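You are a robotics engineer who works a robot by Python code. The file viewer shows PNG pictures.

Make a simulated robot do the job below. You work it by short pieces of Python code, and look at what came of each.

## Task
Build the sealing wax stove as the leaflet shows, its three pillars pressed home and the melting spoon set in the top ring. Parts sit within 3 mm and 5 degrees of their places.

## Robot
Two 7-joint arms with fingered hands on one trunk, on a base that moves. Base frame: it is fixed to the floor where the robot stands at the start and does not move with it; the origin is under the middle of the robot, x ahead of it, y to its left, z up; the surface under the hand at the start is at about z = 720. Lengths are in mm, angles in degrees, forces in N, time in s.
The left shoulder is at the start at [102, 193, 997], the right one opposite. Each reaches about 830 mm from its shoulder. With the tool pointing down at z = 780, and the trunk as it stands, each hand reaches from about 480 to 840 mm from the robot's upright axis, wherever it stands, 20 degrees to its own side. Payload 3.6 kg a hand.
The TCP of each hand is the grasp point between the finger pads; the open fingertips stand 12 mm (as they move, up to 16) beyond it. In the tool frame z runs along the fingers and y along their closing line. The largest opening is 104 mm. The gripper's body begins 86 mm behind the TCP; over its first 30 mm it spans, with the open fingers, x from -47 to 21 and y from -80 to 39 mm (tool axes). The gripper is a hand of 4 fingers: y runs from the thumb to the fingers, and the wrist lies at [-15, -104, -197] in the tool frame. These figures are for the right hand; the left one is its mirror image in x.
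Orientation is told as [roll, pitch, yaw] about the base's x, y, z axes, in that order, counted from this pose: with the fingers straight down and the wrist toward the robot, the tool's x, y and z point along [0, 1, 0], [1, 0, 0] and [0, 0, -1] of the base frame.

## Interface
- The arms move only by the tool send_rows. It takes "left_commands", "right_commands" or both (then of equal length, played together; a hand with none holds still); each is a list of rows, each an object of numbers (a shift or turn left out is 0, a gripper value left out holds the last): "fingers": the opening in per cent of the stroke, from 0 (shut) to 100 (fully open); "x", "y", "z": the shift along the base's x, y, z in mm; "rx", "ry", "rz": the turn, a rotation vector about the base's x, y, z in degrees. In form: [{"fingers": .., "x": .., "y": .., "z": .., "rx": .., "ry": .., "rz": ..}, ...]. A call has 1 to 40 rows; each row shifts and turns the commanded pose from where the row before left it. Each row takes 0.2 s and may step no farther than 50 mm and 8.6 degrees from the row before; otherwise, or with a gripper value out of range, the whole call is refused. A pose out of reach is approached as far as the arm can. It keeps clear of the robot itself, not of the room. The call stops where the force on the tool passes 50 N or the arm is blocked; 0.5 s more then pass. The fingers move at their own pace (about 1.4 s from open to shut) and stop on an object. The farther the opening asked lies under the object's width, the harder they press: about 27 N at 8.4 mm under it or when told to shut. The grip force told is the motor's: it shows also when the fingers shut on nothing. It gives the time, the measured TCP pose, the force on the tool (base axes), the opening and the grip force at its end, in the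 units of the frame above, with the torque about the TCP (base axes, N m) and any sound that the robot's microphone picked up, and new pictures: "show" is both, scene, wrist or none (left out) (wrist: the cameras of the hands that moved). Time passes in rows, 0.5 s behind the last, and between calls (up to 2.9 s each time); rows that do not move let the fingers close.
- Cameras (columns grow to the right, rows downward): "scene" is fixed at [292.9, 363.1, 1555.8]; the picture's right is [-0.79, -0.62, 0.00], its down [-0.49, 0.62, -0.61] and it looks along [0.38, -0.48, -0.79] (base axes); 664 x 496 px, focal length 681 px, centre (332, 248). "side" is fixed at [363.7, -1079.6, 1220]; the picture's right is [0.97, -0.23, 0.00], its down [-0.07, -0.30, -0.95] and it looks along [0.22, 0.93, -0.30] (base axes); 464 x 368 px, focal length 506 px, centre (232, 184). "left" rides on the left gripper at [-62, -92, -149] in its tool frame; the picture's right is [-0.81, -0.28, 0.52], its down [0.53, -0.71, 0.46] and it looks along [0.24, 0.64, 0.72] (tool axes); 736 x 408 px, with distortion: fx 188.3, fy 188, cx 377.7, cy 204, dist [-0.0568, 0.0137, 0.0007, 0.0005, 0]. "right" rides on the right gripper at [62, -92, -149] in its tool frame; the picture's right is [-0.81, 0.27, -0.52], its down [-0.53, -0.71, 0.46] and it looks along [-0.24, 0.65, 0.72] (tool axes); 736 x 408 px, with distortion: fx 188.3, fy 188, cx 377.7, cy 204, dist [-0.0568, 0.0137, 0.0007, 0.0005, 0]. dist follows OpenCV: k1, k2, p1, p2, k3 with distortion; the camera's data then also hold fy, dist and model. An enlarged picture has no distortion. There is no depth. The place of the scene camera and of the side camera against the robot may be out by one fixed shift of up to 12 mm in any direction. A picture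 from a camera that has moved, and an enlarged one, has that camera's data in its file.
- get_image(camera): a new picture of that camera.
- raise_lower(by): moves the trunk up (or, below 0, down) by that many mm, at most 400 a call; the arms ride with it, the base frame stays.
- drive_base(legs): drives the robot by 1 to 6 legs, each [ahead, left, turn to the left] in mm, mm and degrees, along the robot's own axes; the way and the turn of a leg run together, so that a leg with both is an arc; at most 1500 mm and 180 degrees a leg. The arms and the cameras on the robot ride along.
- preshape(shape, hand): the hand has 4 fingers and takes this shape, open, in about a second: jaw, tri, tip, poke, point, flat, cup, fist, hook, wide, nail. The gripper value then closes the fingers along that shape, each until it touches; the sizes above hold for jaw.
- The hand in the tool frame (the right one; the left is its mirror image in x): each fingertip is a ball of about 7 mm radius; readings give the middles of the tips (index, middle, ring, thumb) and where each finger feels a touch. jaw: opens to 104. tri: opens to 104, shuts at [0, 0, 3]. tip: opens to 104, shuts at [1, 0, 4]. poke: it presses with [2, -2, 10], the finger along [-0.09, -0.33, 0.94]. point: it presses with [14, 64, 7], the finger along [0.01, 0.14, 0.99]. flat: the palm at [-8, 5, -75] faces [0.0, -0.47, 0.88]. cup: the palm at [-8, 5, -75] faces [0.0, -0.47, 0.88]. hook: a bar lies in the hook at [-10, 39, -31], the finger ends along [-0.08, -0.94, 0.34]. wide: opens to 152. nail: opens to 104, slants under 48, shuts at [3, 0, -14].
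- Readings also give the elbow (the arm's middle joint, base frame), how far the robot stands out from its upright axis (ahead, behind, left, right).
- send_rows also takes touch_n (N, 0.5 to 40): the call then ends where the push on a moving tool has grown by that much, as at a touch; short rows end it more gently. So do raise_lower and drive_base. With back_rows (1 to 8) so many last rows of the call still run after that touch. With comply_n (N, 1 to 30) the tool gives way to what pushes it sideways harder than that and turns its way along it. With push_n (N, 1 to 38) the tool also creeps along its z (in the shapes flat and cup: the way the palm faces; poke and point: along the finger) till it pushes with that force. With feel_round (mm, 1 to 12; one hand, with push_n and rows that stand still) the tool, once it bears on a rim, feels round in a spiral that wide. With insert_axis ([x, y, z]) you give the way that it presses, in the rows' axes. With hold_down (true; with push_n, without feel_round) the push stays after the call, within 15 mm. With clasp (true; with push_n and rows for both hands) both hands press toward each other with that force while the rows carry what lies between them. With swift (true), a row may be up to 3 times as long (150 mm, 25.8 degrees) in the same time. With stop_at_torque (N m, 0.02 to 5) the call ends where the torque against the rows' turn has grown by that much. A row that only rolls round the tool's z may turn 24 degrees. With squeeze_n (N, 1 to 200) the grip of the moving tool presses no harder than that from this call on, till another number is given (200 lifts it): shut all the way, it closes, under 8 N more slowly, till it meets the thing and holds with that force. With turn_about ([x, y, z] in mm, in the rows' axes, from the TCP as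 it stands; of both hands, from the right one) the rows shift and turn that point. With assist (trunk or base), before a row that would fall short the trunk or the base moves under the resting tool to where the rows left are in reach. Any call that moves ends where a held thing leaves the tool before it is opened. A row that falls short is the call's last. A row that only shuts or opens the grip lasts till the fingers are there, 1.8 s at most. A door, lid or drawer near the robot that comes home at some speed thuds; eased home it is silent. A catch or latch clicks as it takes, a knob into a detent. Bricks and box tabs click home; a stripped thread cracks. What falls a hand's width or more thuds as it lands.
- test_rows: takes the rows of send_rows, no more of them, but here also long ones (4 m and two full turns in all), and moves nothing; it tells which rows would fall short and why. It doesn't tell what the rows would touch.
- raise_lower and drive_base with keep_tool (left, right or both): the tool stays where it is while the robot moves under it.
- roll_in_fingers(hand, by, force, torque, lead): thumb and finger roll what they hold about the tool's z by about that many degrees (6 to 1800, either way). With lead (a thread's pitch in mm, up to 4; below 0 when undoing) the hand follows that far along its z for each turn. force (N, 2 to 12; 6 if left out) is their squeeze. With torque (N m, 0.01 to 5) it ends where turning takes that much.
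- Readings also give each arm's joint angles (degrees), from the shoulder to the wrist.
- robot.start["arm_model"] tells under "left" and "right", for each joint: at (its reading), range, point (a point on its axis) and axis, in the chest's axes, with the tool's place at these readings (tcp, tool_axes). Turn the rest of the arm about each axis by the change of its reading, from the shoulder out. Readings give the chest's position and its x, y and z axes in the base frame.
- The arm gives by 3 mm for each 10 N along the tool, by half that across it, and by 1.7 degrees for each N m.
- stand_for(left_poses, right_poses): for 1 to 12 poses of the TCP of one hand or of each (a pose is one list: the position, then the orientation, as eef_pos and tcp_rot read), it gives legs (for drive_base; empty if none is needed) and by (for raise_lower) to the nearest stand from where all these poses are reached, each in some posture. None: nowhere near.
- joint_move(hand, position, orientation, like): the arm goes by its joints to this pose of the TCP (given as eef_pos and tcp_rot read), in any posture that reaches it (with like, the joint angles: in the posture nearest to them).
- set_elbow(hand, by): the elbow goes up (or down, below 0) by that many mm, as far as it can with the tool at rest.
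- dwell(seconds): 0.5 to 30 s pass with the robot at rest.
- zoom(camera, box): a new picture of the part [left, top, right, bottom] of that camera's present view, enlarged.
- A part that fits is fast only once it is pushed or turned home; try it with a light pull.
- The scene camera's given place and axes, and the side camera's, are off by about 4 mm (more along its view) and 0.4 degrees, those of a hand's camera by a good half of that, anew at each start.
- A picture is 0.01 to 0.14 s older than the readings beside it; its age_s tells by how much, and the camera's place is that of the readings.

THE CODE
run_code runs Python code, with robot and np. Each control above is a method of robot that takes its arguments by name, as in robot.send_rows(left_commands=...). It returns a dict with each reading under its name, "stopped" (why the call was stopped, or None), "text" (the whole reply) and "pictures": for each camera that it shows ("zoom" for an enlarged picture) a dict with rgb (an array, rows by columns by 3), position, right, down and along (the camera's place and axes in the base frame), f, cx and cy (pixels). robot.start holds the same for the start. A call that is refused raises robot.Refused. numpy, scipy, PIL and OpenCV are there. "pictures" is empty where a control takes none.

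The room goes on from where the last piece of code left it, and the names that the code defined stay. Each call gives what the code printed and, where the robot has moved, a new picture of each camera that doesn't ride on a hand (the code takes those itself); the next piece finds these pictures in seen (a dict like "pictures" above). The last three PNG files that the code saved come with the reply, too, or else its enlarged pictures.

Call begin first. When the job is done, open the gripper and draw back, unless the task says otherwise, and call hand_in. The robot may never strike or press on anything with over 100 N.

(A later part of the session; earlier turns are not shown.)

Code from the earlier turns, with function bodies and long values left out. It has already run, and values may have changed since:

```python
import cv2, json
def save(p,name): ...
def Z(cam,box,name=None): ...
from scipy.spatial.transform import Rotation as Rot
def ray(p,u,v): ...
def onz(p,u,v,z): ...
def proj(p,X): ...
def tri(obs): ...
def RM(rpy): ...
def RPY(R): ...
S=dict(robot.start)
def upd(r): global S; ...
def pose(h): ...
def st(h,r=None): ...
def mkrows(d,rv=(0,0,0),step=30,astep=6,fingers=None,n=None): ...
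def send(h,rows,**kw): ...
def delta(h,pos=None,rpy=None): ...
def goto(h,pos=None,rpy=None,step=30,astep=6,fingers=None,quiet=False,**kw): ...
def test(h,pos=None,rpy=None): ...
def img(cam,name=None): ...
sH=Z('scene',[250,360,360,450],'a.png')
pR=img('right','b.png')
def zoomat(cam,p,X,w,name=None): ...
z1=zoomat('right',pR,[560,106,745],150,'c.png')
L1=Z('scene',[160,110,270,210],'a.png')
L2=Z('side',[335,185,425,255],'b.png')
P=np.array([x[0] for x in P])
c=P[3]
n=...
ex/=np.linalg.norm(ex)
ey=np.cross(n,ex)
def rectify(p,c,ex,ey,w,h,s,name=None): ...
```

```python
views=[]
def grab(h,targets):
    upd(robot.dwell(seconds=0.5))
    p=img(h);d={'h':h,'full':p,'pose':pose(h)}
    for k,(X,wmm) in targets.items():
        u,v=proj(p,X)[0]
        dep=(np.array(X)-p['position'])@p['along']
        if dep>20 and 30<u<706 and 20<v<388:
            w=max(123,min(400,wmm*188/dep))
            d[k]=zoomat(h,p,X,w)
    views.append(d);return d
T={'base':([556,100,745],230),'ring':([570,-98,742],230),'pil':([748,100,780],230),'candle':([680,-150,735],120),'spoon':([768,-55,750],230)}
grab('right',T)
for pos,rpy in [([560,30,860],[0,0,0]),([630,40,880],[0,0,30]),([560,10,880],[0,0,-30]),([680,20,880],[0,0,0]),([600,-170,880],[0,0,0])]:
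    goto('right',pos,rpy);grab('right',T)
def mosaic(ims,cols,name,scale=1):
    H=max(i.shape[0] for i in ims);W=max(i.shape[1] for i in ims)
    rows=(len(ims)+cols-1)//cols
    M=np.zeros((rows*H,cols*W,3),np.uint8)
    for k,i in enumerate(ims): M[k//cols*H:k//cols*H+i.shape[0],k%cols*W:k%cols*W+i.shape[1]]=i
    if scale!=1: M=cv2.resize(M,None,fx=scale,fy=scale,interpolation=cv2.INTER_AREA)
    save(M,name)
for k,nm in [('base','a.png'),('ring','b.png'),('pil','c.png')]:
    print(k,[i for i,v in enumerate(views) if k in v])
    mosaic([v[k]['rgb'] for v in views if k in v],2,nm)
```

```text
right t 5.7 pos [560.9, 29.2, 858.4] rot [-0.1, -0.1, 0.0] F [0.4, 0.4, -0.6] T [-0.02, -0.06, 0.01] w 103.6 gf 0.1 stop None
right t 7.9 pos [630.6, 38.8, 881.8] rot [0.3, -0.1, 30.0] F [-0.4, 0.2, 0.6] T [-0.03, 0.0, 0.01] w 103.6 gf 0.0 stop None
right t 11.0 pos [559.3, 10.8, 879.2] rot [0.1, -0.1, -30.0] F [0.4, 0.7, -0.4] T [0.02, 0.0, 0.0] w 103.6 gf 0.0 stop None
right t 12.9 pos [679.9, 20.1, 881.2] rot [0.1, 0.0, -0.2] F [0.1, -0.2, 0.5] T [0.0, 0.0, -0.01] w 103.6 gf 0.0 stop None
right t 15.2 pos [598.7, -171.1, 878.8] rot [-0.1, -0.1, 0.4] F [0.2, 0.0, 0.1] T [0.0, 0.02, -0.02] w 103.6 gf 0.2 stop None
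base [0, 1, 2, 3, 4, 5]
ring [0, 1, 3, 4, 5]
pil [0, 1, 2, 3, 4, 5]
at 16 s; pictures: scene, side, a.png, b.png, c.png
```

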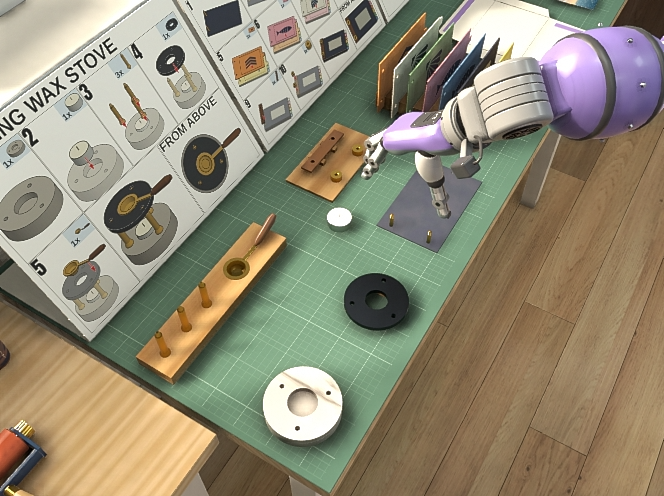

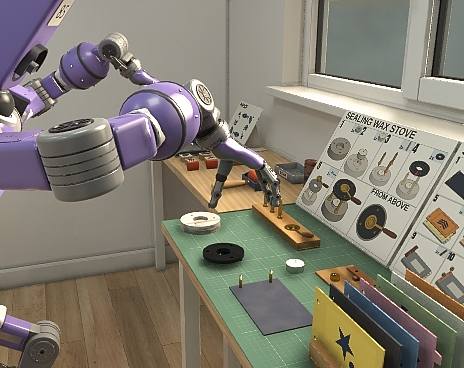

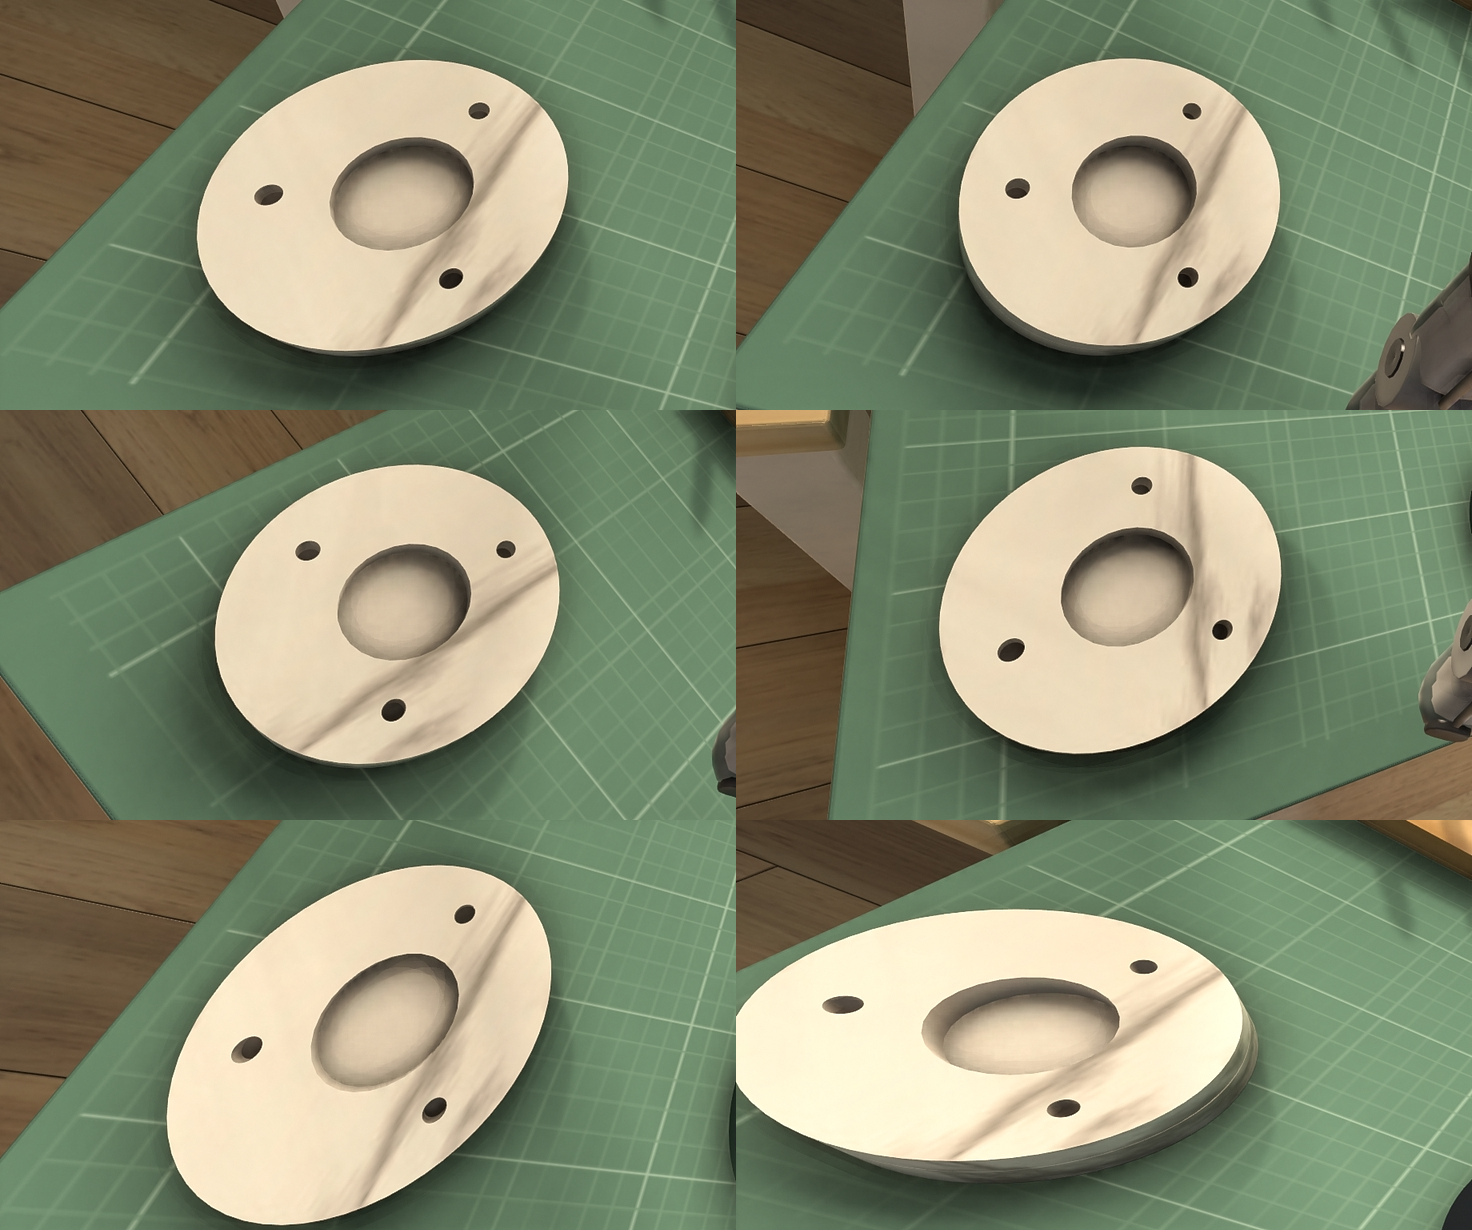

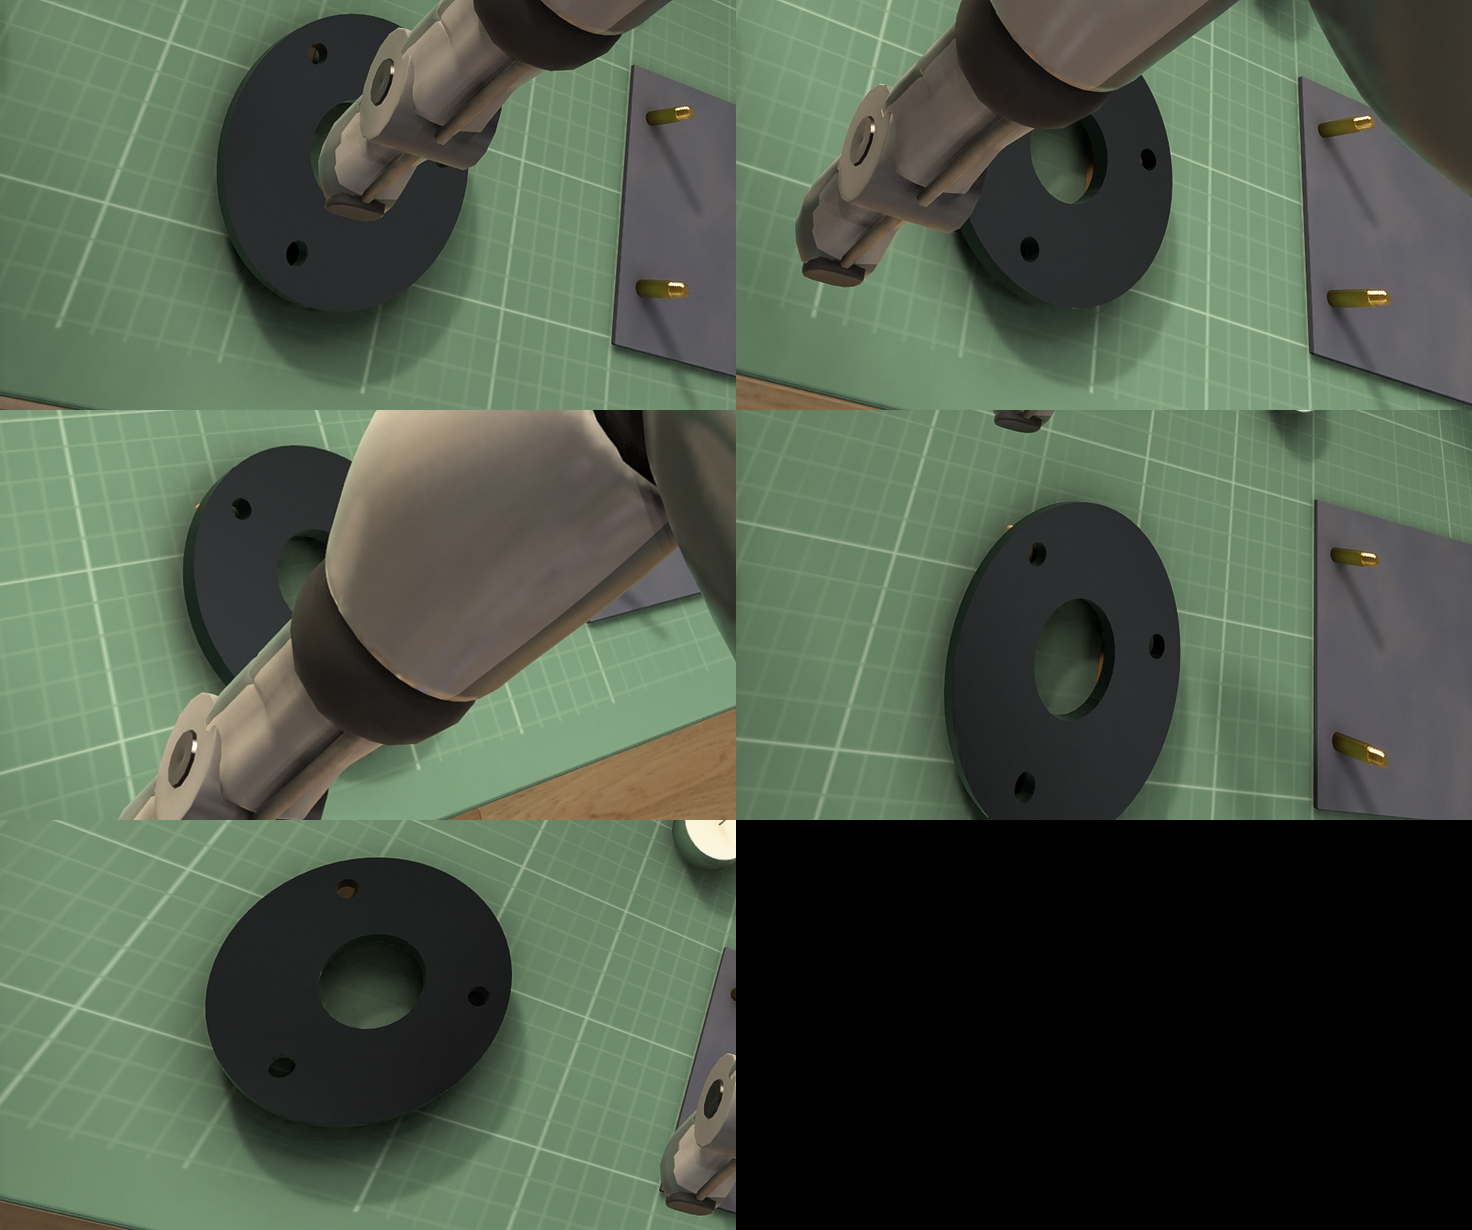

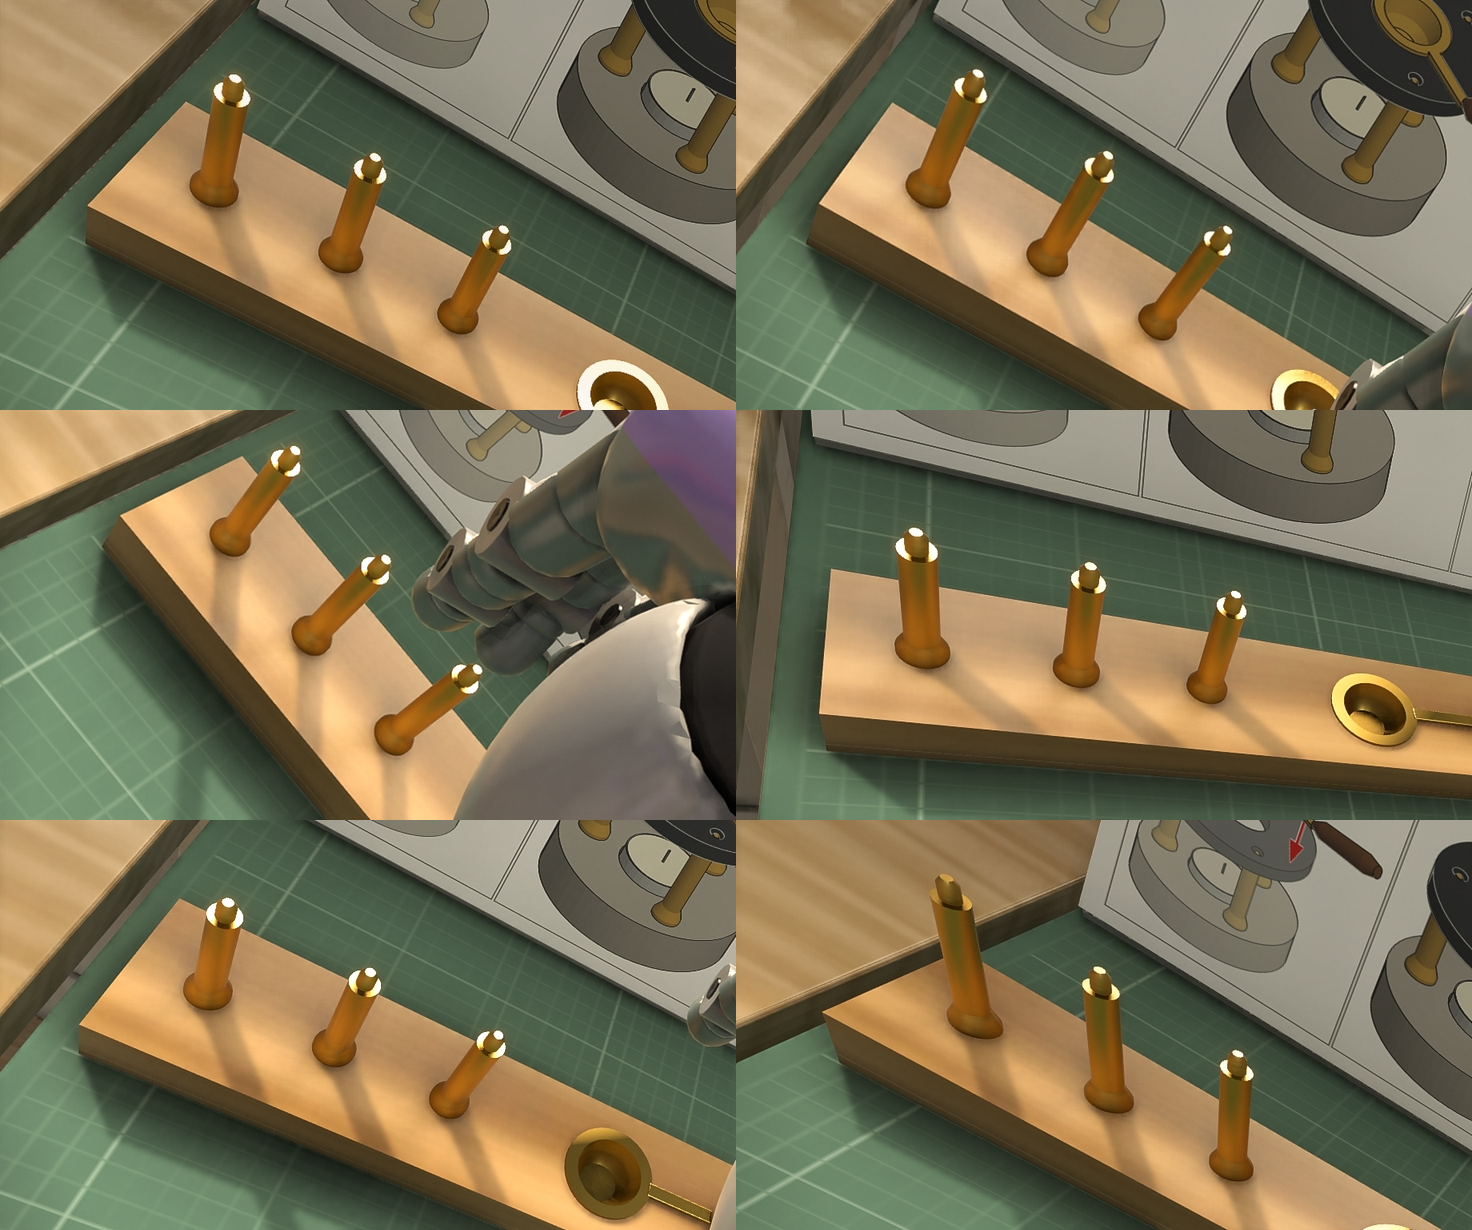

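```python
from scipy.optimize import least_squares
from scipy import ndimage as ndi
print(views[0]['base']['rgb'].shape)
def blob(p,u,v,r=24,dark=True,frac=0.75):
    g=p['rgb'].astype(float).mean(2) if dark else p['rgb'].astype(float)[...,2]
    u0,v0=int(u),int(v);x0=max(0,u0-r);y0=max(0,v0-r)
    w=g[y0:v0+r+1,x0:u0+r+1]
    if dark:
        bg=np.percentile(w,75);m=w<bg*frac
    else: m=w>170
    lab,n=ndi.label(m);l=lab[v0-y0,u0-x0]
    if l==0: return u,v
    m=ndi.binary_fill_holes(lab==l);yy,xx=np.nonzero(m)
    return xx.mean()+x0,yy.mean()+y0
def t(q): return (q[0]%736,q[1]%410)
obs=[] # (view index, pic, name, u, v)
B=[[(479,111),(268,195),(451,278)],[(1191,111),(1017,188),(1187,277)],[(506,549),(308,550),(394,710)],[(1141,486),(1011,650),(1222,629)],[(464,913),(247,1049),(434,1109)],[(1143,966),(843,1004),(1063,1108)]]
for i,b in enumerate(B):
    for k,q in enumerate(b):
        u,v=blob(views[i]['base'],*t(q));obs.append((i,views[i]['base'],'b%d'%k,u,v))
Pp=[[(235,78),(375,157),(503,230)],[(977,73),(1107,155),(1226,230)],[(294,450),(385,560),(476,669)],[(915,532),(1090,566),(1236,595)],[(227,902),(370,972),(497,1036)],[(944,878),(1099,970),(1237,1054)]]
for i,b in enumerate(Pp):
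    for k,q in enumerate(b):
        u,v=blob(views[i]['pil'],*t(q),r=6,dark=False);obs.append((i,views[i]['pil'],'p%d'%k,u,v))
Rr={0:{0:(318,54),2:(297,253)},1:{1:(1148,159),2:(1030,249)},3:{0:(241,509)},4:{0:(1037,554),1:(1157,646),2:(1025,787)},5:{0:(347,888),1:(478,996),2:(282,1067)}}
for i,b in Rr.items():
    for k,q in b.items(): obs.append((i,views[i]['ring'],'r%d'%k,*t(q)))
def corr(p,x):
    # correction in the camera's own frame: rotvec (deg) and shift (mm)
    C=np.array([p['right'],p['down'],p['along']],float).T
    U,_,Vt=np.linalg.svd(C);C=U@Vt
    C2=C@Rot.from_rotvec(x[:3],degrees=True).as_matrix()
    q=dict(p);q['position']=np.array(p['position'])+C@x[3:6];q['right'],q['down'],q['along']=C2.T
    return q
def ba(obs,prior=(0.25,2.0),vs=(0.05,0.2)):
    names=sorted({o[2] for o in obs});vi=sorted({o[0] for o in obs})
    X0=np.array([tri([(o[1],o[3],o[4]) for o in obs if o[2]==n])[0] for n in names])
    def f(x):
        X=x[6:6+3*len(names)].reshape(-1,3);E=x[6+3*len(names):].reshape(-1,6);res=[]
        for i,p,n,u,v in obs:
            q=corr(p,x[:6]+E[vi.index(i)]);res+=list((proj(q,X[names.index(n)])[0]-[u,v])/0.7)
        res+=list(x[:3]/prior[0])+list(x[3:6]/prior[1])+list((E[:,:3]/vs[0]).ravel())+list((E[:,3:]/vs[1]).ravel())
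        return np.array(res)
    s=least_squares(f,np.r_[np.zeros(6),X0.ravel(),np.zeros(6*len(vi))])
    cov=np.linalg.inv(s.jac.T@s.jac);sd=np.sqrt(np.diag(cov))
    print('cal',s.x[:6],'sd',sd[:6],'rms px',np.sqrt(np.mean(s.fun[:2*len(obs)]**2))*0.7)
    print(s.x[6+3*len(names):].reshape(-1,6))
    X=s.x[6:6+3*len(names)].reshape(-1,3)
    for k,n in enumerate(names): print(n,X[k],X0[k],sd[6+3*k:9+3*k])
    return s.x[:6],dict(zip(names,X))
calR,PT=ba(obs)
```

```text
(410, 736, 3)
cal [ 0.02  0.04  0.05 -0.42  1.27 -1.69] sd [0.11 0.1  0.09 1.16 1.09 1.52] rms px 0.30370382171468724
[[ 0.09 -0.08  0.11 -0.27 -0.35 -0.05]
 [ 0.04 -0.06  0.03 -0.2  -0.14 -0.27]
 [-0.11 -0.04 -0.03 -0.1   0.33 -0.03]
 [-0.09  0.01 -0.05  0.04  0.28 -0.03]
 [ 0.02  0.15 -0.07  0.5   0.05  0.19]
 [ 0.05  0.03  0.02  0.02 -0.17  0.18]]
b0 [596.89  97.04 739.89] [598.42  96.92 740.08] [0.49 0.48 2.12]
b1 [545.01 128.12 740.  ] [546.63 127.86 740.22] [0.49 0.48 2.12]
b2 [543.98  67.65 739.76] [545.67  67.55 739.86] [0.48 0.47 2.1 ]
p0 [750.32 154.5  791.33] [751.23 154.26 791.52] [0.67 0.56 2.15]
p1 [756.03 110.01 791.02] [757.11 109.97 791.06] [0.65 0.55 2.14]
p2 [761.57  65.46 790.73] [762.81  65.57 790.64] [0.65 0.55 2.14]
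r0 [604.01 -61.8  733.65] [605.62 -62.   733.2 ] [0.54 0.53 2.15]
r1 [ 591.67 -121.1   733.28] [ 593.27 -120.97  732.57] [0.59 0.6  2.17]
r2 [546.54 -81.09 732.98] [548.07 -81.36 732.54] [0.54 0.54 2.13]
at 16 s; pictures: none, as the robot has not moved
```

```python
def C(p): return corr(p,calR)
V=lambda i,k:C(views[i][k])
print('tray corner top',tri([(V(0,'pil'),88,205),(V(1,'pil'),*t((821,204))),(V(2,'pil'),*t((121,517))),(V(3,'pil'),*t((820,713))),(V(4,'pil'),*t((80,1025))),(V(5,'pil'),*t((823,1012)))]))
print('tray corner bot',tri([(V(0,'pil'),86,242),(V(1,'pil'),*t((807,243))),(V(3,'pil'),*t((827,750)))]))
print('mat line end',tri([(V(0,'base'),110,245),(V(1,'base'),*t((866,238))),(V(2,'base'),*t((180,538))),(V(4,'base'),*t((82,1115)))]))
print('shoulder',tri([(V(0,'pil'),232,95),(V(1,'pil'),*t((970,91))),(V(2,'pil'),*t((286,463))),(V(3,'pil'),*t((917,550))),(V(4,'pil'),*t((224,916)))]))
def grid(o,c,s,step=10,lab=True):
    o=o.copy();H,W=o.shape[:2]
    return o
def top(p,c,w,h,s): return rectify(p,c,[0,-1,0],[1,0,0],w,h,s)
bc=(PT['b0']+PT['b1']+PT['b2'])/3;rc=(PT['r0']+PT['r1']+PT['r2'])/3;print(bc,rc)
mosaic([top(V(1,'base'),bc,120,120,5),top(V(5,'ring'),rc,120,120,5)],2,'a.png')
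print([(k,[i for i,v in enumerate(views) if k in v]) for k in('candle','spoon')])
mosaic([v['candle']['rgb'] for v in views if 'candle' in v],2,'b.png')
mosaic([v['spoon']['rgb'] for v in views if 'spoon' in v],2,'c.png')
```

```text
tray corner top (array([717.54, 175.03, 739.07]), [1.2, 0.99, 0.92, 0.95, 1.43, 0.42])
tray corner bot (array([719.93, 175.73, 716.26]), [0.87, 0.45, 0.83])
mat line end (array([518.8 , 156.39, 718.06]), [1.38, 0.83, 1.2, 1.31])
shoulder (array([749.74, 154.18, 785.01]), [1.54, 0.86, 1.21, 0.77, 1.46])
[561.96  97.61 739.88] [580.74 -88.   733.3 ]
[('candle', [0, 1, 2, 3, 4, 5]), ('spoon', [0, 1, 2, 3, 4, 5])]
at 16 s; pictures: a.png, b.png, c.png
```

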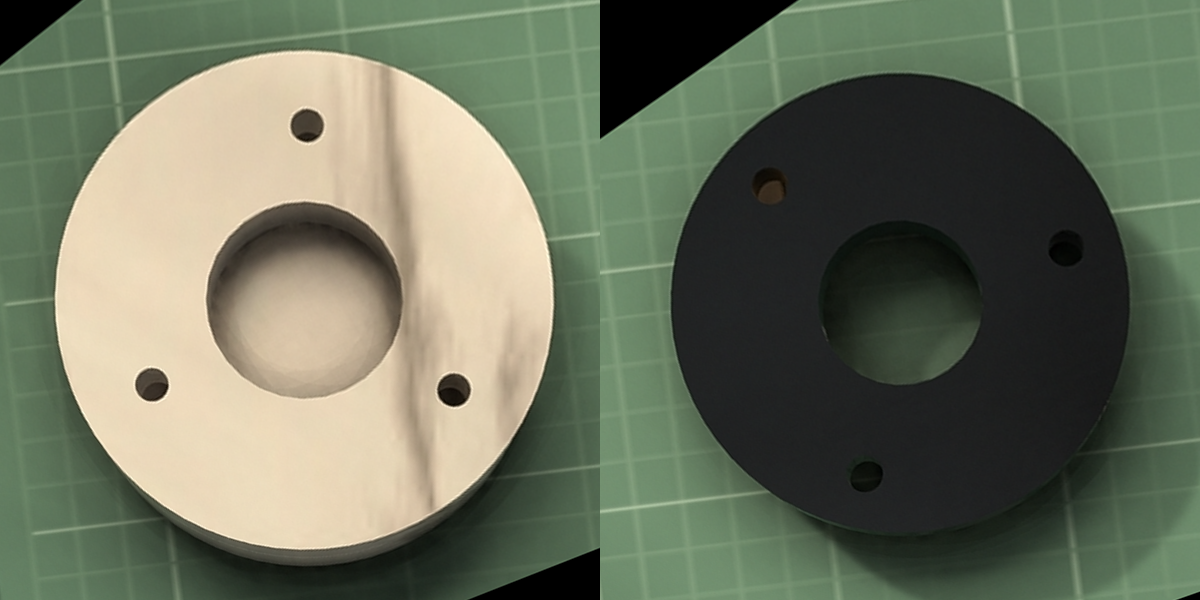

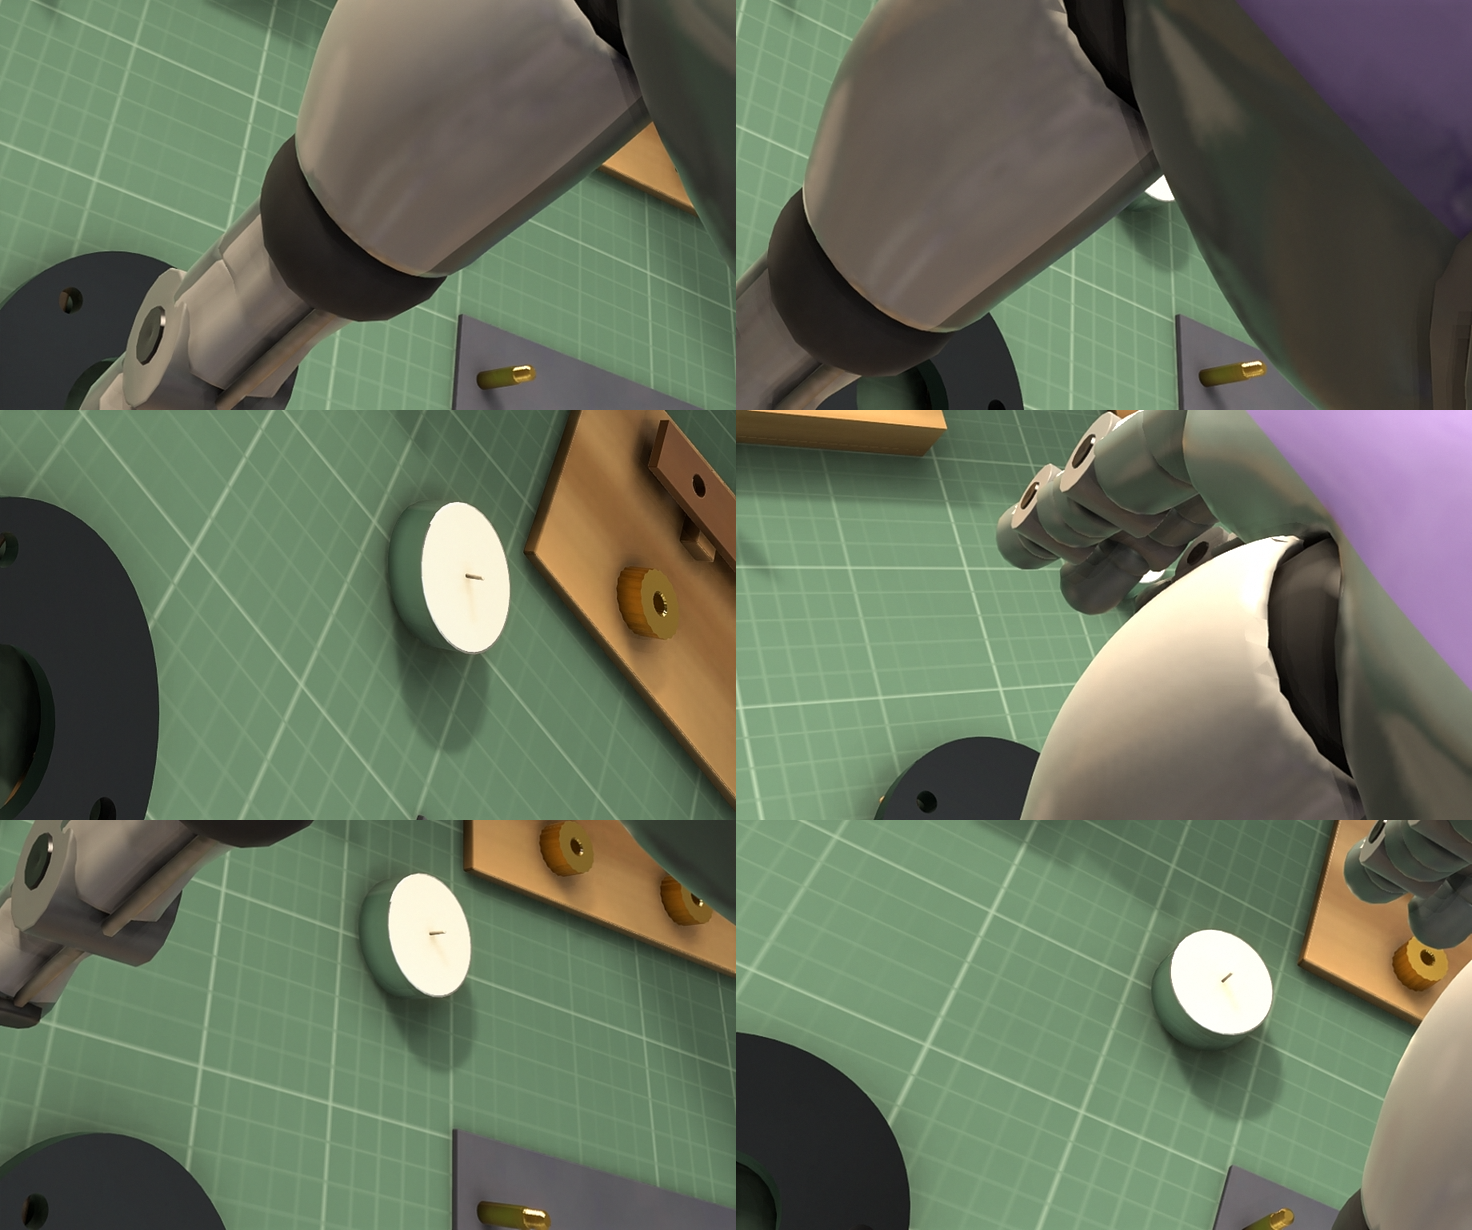

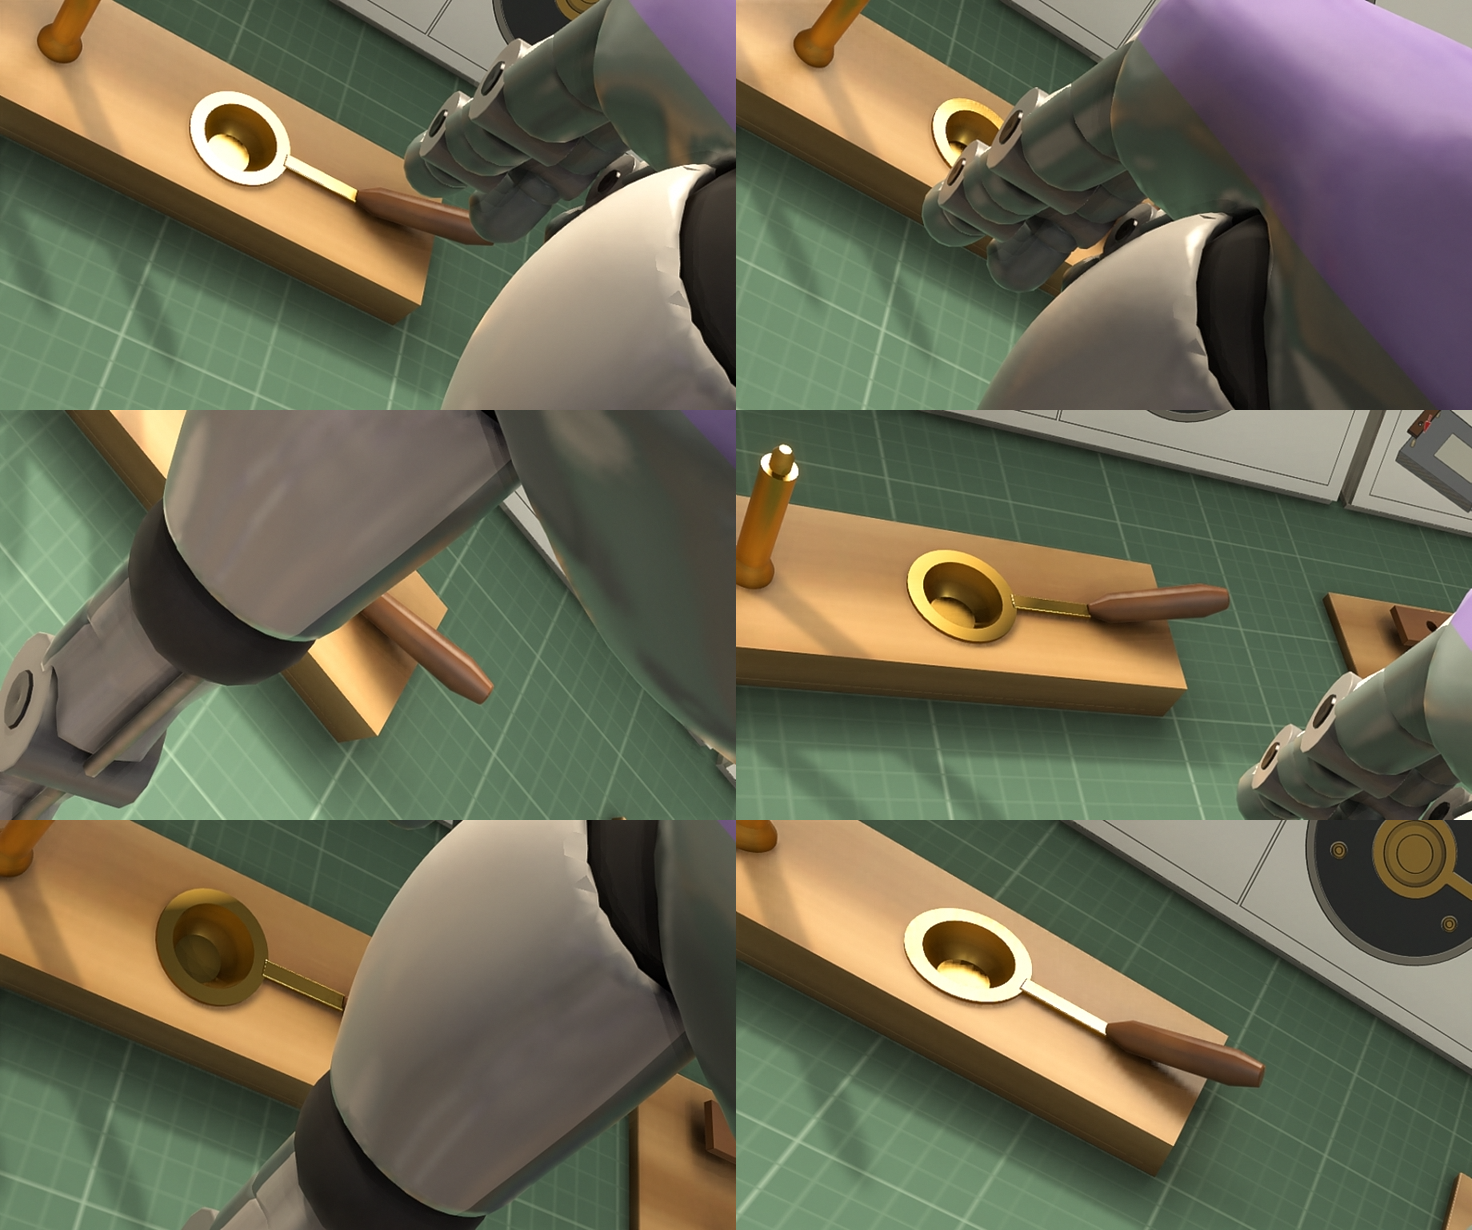

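```python
wk=tri([(V(2,'candle'),*t((466,576))),(V(4,'candle'),*t((430,934))),(V(5,'candle'),*t((1222,981)))]);print('wick base',wk)
print('wick top',tri([(V(2,'candle'),*t((482,578))),(V(4,'candle'),*t((444,933))),(V(5,'candle'),*t((1231,974)))]))
print('spoon neck at rim',tri([(V(0,'spoon'),288,161),(V(3,'spoon'),*t((1014,601))),(V(4,'spoon'),*t((266,967))),(V(5,'spoon'),*t((1024,985)))]))
print('handle start',tri([(V(0,'spoon'),357,197),(V(3,'spoon'),*t((1090,609))),(V(5,'spoon'),*t((1107,1029)))]))
print('handle end',tri([(V(2,'spoon'),*t((488,692))),(V(3,'spoon'),*t((1226,597))),(V(5,'spoon'),*t((1260,1075)))]))
mosaic([top(V(5,'candle'),wk[0],60,60,8),top(V(4,'candle'),wk[0],60,60,8),top(V(2,'candle'),wk[0],60,60,8)],3,'a.png')
mosaic([top(V(i,'spoon'),[773,-45,741],150,70,6) for i in (3,5)],1,'b.png')
# vertical section through pillar 1
d=V(5,'pil')['position']-PT['p2'];d[2]=0;d/=np.linalg.norm(d);e=np.cross([0,0,1],d)
ims=[]
for i in (0,3,5):
    d=V(i,'pil')['position']-PT['p2'];d[2]=0;d/=np.linalg.norm(d);e=np.cross([0,0,1],d)
    ims.append(rectify(V(i,'pil'),[*PT['p2'][:2],765],e,[0,0,1],40,80,10))
mosaic(ims,3,'c.png')
```

```text
wick base (array([ 714.75, -176.33,  732.19]), [1.18, 1.08, 0.28])
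wick top (array([ 714.68, -176.57,  738.66]), [1.42, 1.1, 0.45])
spoon neck at rim (array([772.39, -22.68, 738.95]), [1.69, 1.22, 1.25, 0.68])
handle start (array([774.28, -52.13, 741.78]), [1.31, 1.55, 0.66])
handle end (array([ 782.49, -102.43,  758.35]), [0.95, 0.64, 1.47])
at 16 s; pictures: a.png, b.png, c.png
```

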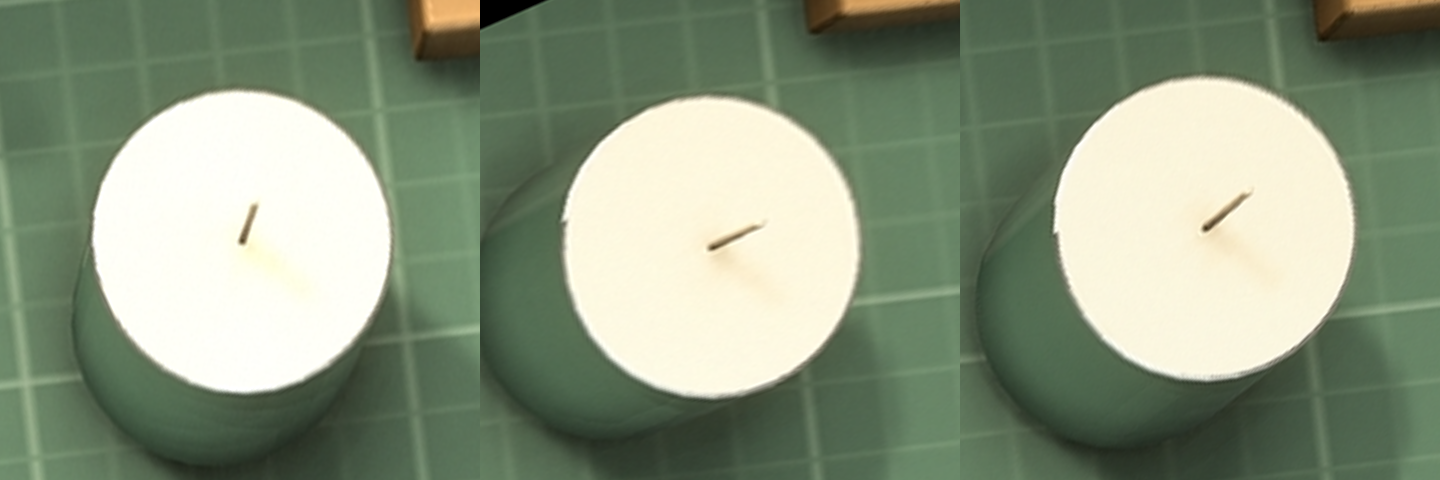

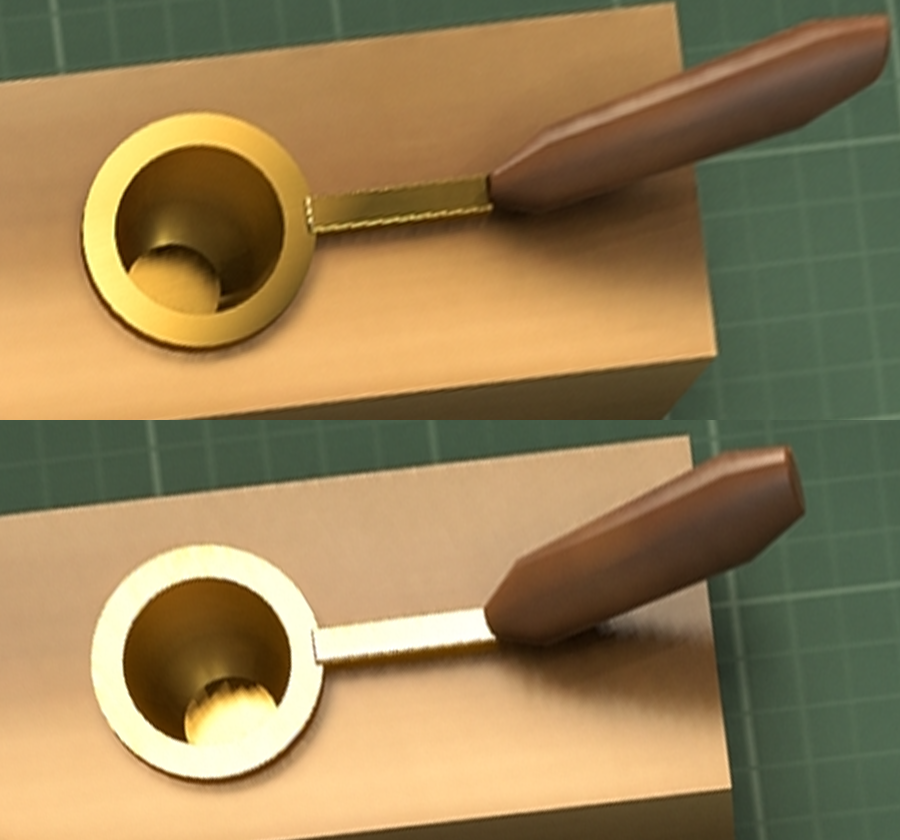

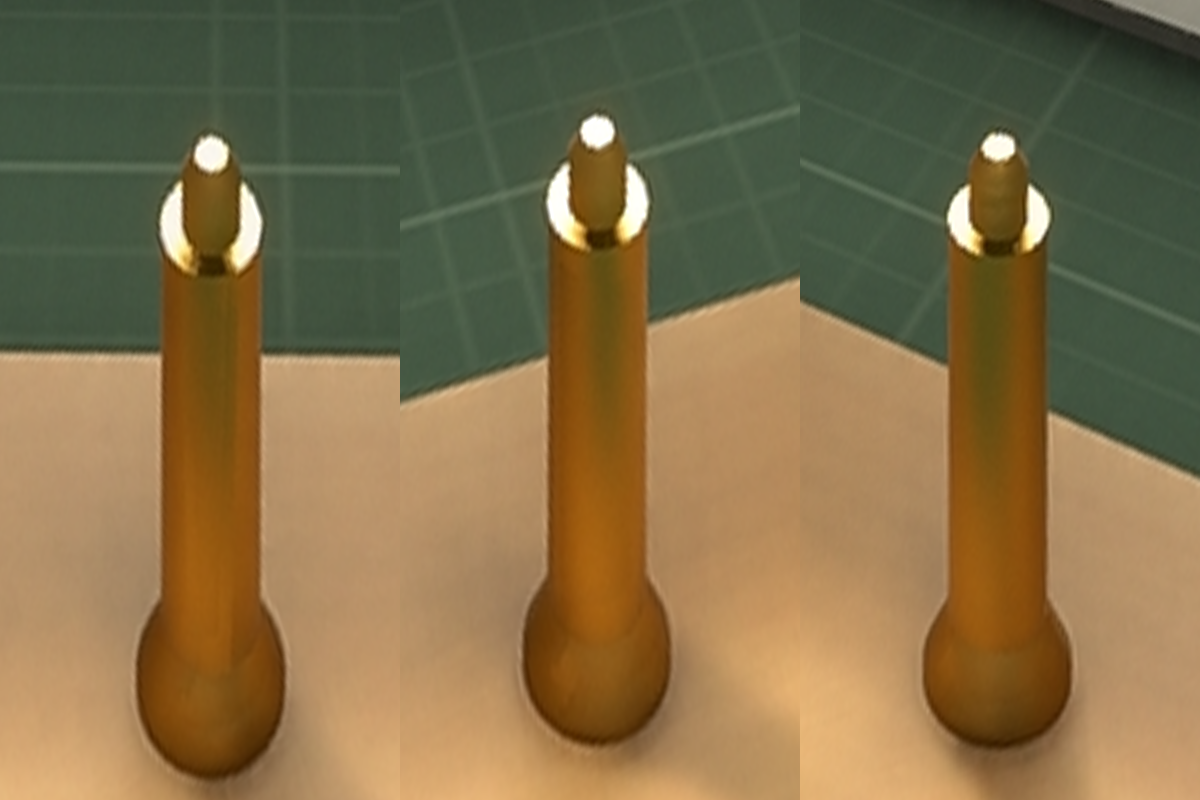

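```python
goto('right',[640,-60,860],[0,0,0])
def fing(h,f,n=1,**kw):
    r=send(h,[{'fingers':float(f)}]*n,**kw);return r
ims=[]
for sh in ['tri','tip','jaw']:
    upd(robot.preshape(shape=sh,hand='right'))
    for f in [100,88,60,37,20,10,0]:
        fing('right',f)
        print(sh,f,S['right_grip_width'],S['right_gripper_force'],S['right_fingertips'])
        if f==10:
            p=img('right');P_=pose('right')[0]
            a=zoomat('right',p,P_,200)['rgb']
            b=zoomat('scene',seen['scene'],P_+[0,0,20],130)['rgb']
            c_=zoomat('side',seen['side'],P_+[0,0,20],90)['rgb']
            ims.append([a,b,c_])
for k,nm in enumerate(['a.png','b.png','c.png']): mosaic(ims[k],3,nm)
```

```text
right t 17.1 pos [639.8, -59.1, 859.2] rot [-0.2, 0.4, -0.3] F [0.0, 0.6, -0.5] T [-0.02, -0.05, 0.02] w 103.6 gf 0.0 stop None
tri 100 102.3 0.1 [[7.8, 57.6, 3.2], [-9.5, 58.6, 4.8], [-24.5, -7.3, -55.1], [-0.4, -60.6, 2.6]]
tri 88 90.0 0.1 [[8.9, 52.3, 3.9], [-8.6, 53.8, 3.9], [-24.9, -7.1, -55.5], [-0.4, -52.0, 3.1]]
tri 60 52.3 0.2 [[9.3, 34.4, 4.1], [-8.8, 35.4, 2.5], [-24.9, -6.3, -57.4], [1.3, -29.2, 3.1]]
tri 37 39.2 0.1 [[8.6, 25.9, 4.2], [-9.4, 27.0, 4.6], [-26.6, -6.9, -54.7], [-0.4, -26.4, 2.6]]
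tri 20 20.5 0.0 [[7.9, 18.1, 3.5], [-8.3, 16.3, 3.8], [-24.7, -6.7, -55.3], [0.9, -17.0, 3.4]]
tri 10 10.5 0.1 [[9.3, 11.0, 4.3], [-8.9, 12.1, 2.5], [-24.7, -6.7, -55.3], [0.1, -11.9, 2.3]]
tri 0 0.0 24.9 [[8.4, 2.8, 3.7], [-7.7, 4.0, 4.4], [-24.7, -6.7, -55.3], [-0.7, -4.9, 3.0]]
tip 100 97.2 0.1 [[-0.2, 57.2, 2.4], [-9.1, -3.7, -47.3], [-25.3, -7.0, -55.2], [0.2, -59.0, 0.3]]
tip 88 92.7 0.2 [[-0.2, 53.2, 3.4], [-9.1, -3.7, -47.3], [-25.3, -7.0, -55.2], [-0.2, -54.6, 2.8]]
tip 60 64.0 0.0 [[0.1, 36.7, 4.0], [-9.1, -3.7, -47.3], [-25.3, -7.0, -55.2], [-0.5, -39.1, 4.0]]
tip 37 37.1 0.0 [[0.0, 25.5, 4.0], [-9.1, -3.7, -47.3], [-25.3, -7.0, -55.2], [-0.5, -27.3, 2.3]]
tip 20 19.9 0.0 [[0.6, 14.5, 2.4], [-9.0, -3.4, -48.4], [-24.9, -6.7, -55.2], [0.2, -14.9, 2.4]]
tip 10 12.3 0.1 [[2.0, 5.8, 2.2], [-9.0, -3.4, -48.4], [-24.9, -6.7, -55.2], [0.9, -8.3, 0.9]]
tip 0 0.0 27.4 [[2.1, 4.0, 4.5], [-9.5, -3.4, -49.6], [-24.5, -6.1, -56.8], [0.0, -4.0, 2.2]]
jaw 100 96.0 0.0 [[6.5, 56.8, 3.2], [-11.7, 59.9, 4.4], [-27.2, 60.1, -0.8], [0.4, -59.2, 1.6]]
jaw 88 89.1 0.1 [[5.6, 52.5, 4.7], [-11.7, 53.2, 4.2], [-26.8, 54.3, -0.4], [0.5, -54.4, 3.8]]
jaw 60 61.7 0.0 [[5.7, 37.4, 3.4], [-11.3, 38.8, 4.2], [-27.1, 39.0, -0.5], [-0.4, -39.5, 3.2]]
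jaw 37 37.5 0.1 [[6.1, 24.6, 3.8], [-11.9, 26.5, 4.0], [-26.8, 27.2, 0.5], [0.0, -25.7, 3.5]]
jaw 20 21.8 0.1 [[6.3, 15.0, 3.1], [-11.2, 16.7, 3.5], [-27.1, 18.5, 0.2], [0.5, -14.8, 2.0]]
jaw 10 9.6 0.0 [[6.4, 12.4, 4.6], [-11.5, 12.4, 4.0], [-27.7, 12.9, -1.0], [1.1, -12.7, 2.8]]
jaw 0 0.2 26.9 [[5.4, 3.6, 4.1], [-11.5, 2.8, 2.7], [-26.9, 3.7, 0.1], [-1.1, -3.1, 2.0]]
at 40 s; pictures: scene, side
```

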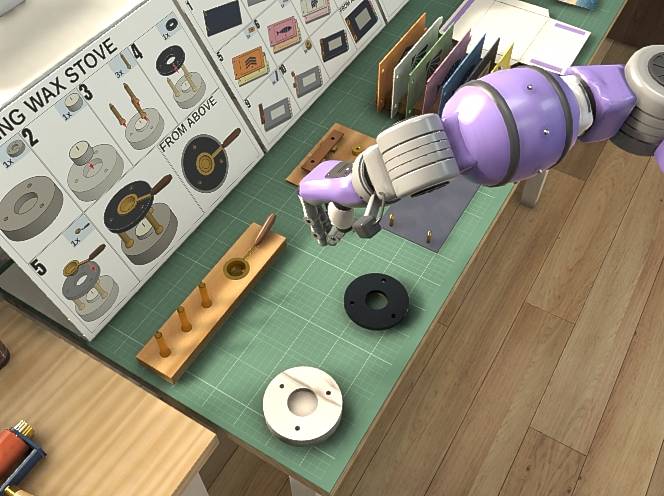

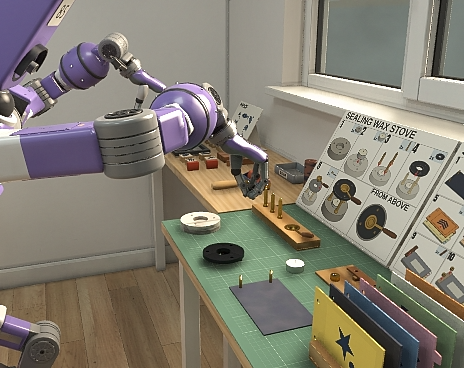

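```python
import os
for k,nm in enumerate(['d.png','e.png','f.png']): mosaic(ims[k],3,nm)
print([i.shape for i in ims[0]], os.listdir('.'))
```

```text
[(410, 736, 3), (496, 664, 3), (368, 464, 3)] ['now.json', '.link', '.new', 'a.png', '.mark', 'c.png', '.shown', 'd.png', 'e.png', 'printed.txt', 'pics', 'f.png', 'b.png']
at 40 s; pictures: none, as the robot has not moved
```

```python
for k,nm in enumerate(['a.png','b.png','c.png']): mosaic(ims[k],2,nm)
print(os.getcwd())
```

```text
/workdir/runs/start0
at 40 s; pictures: a.png, b.png, c.png
```

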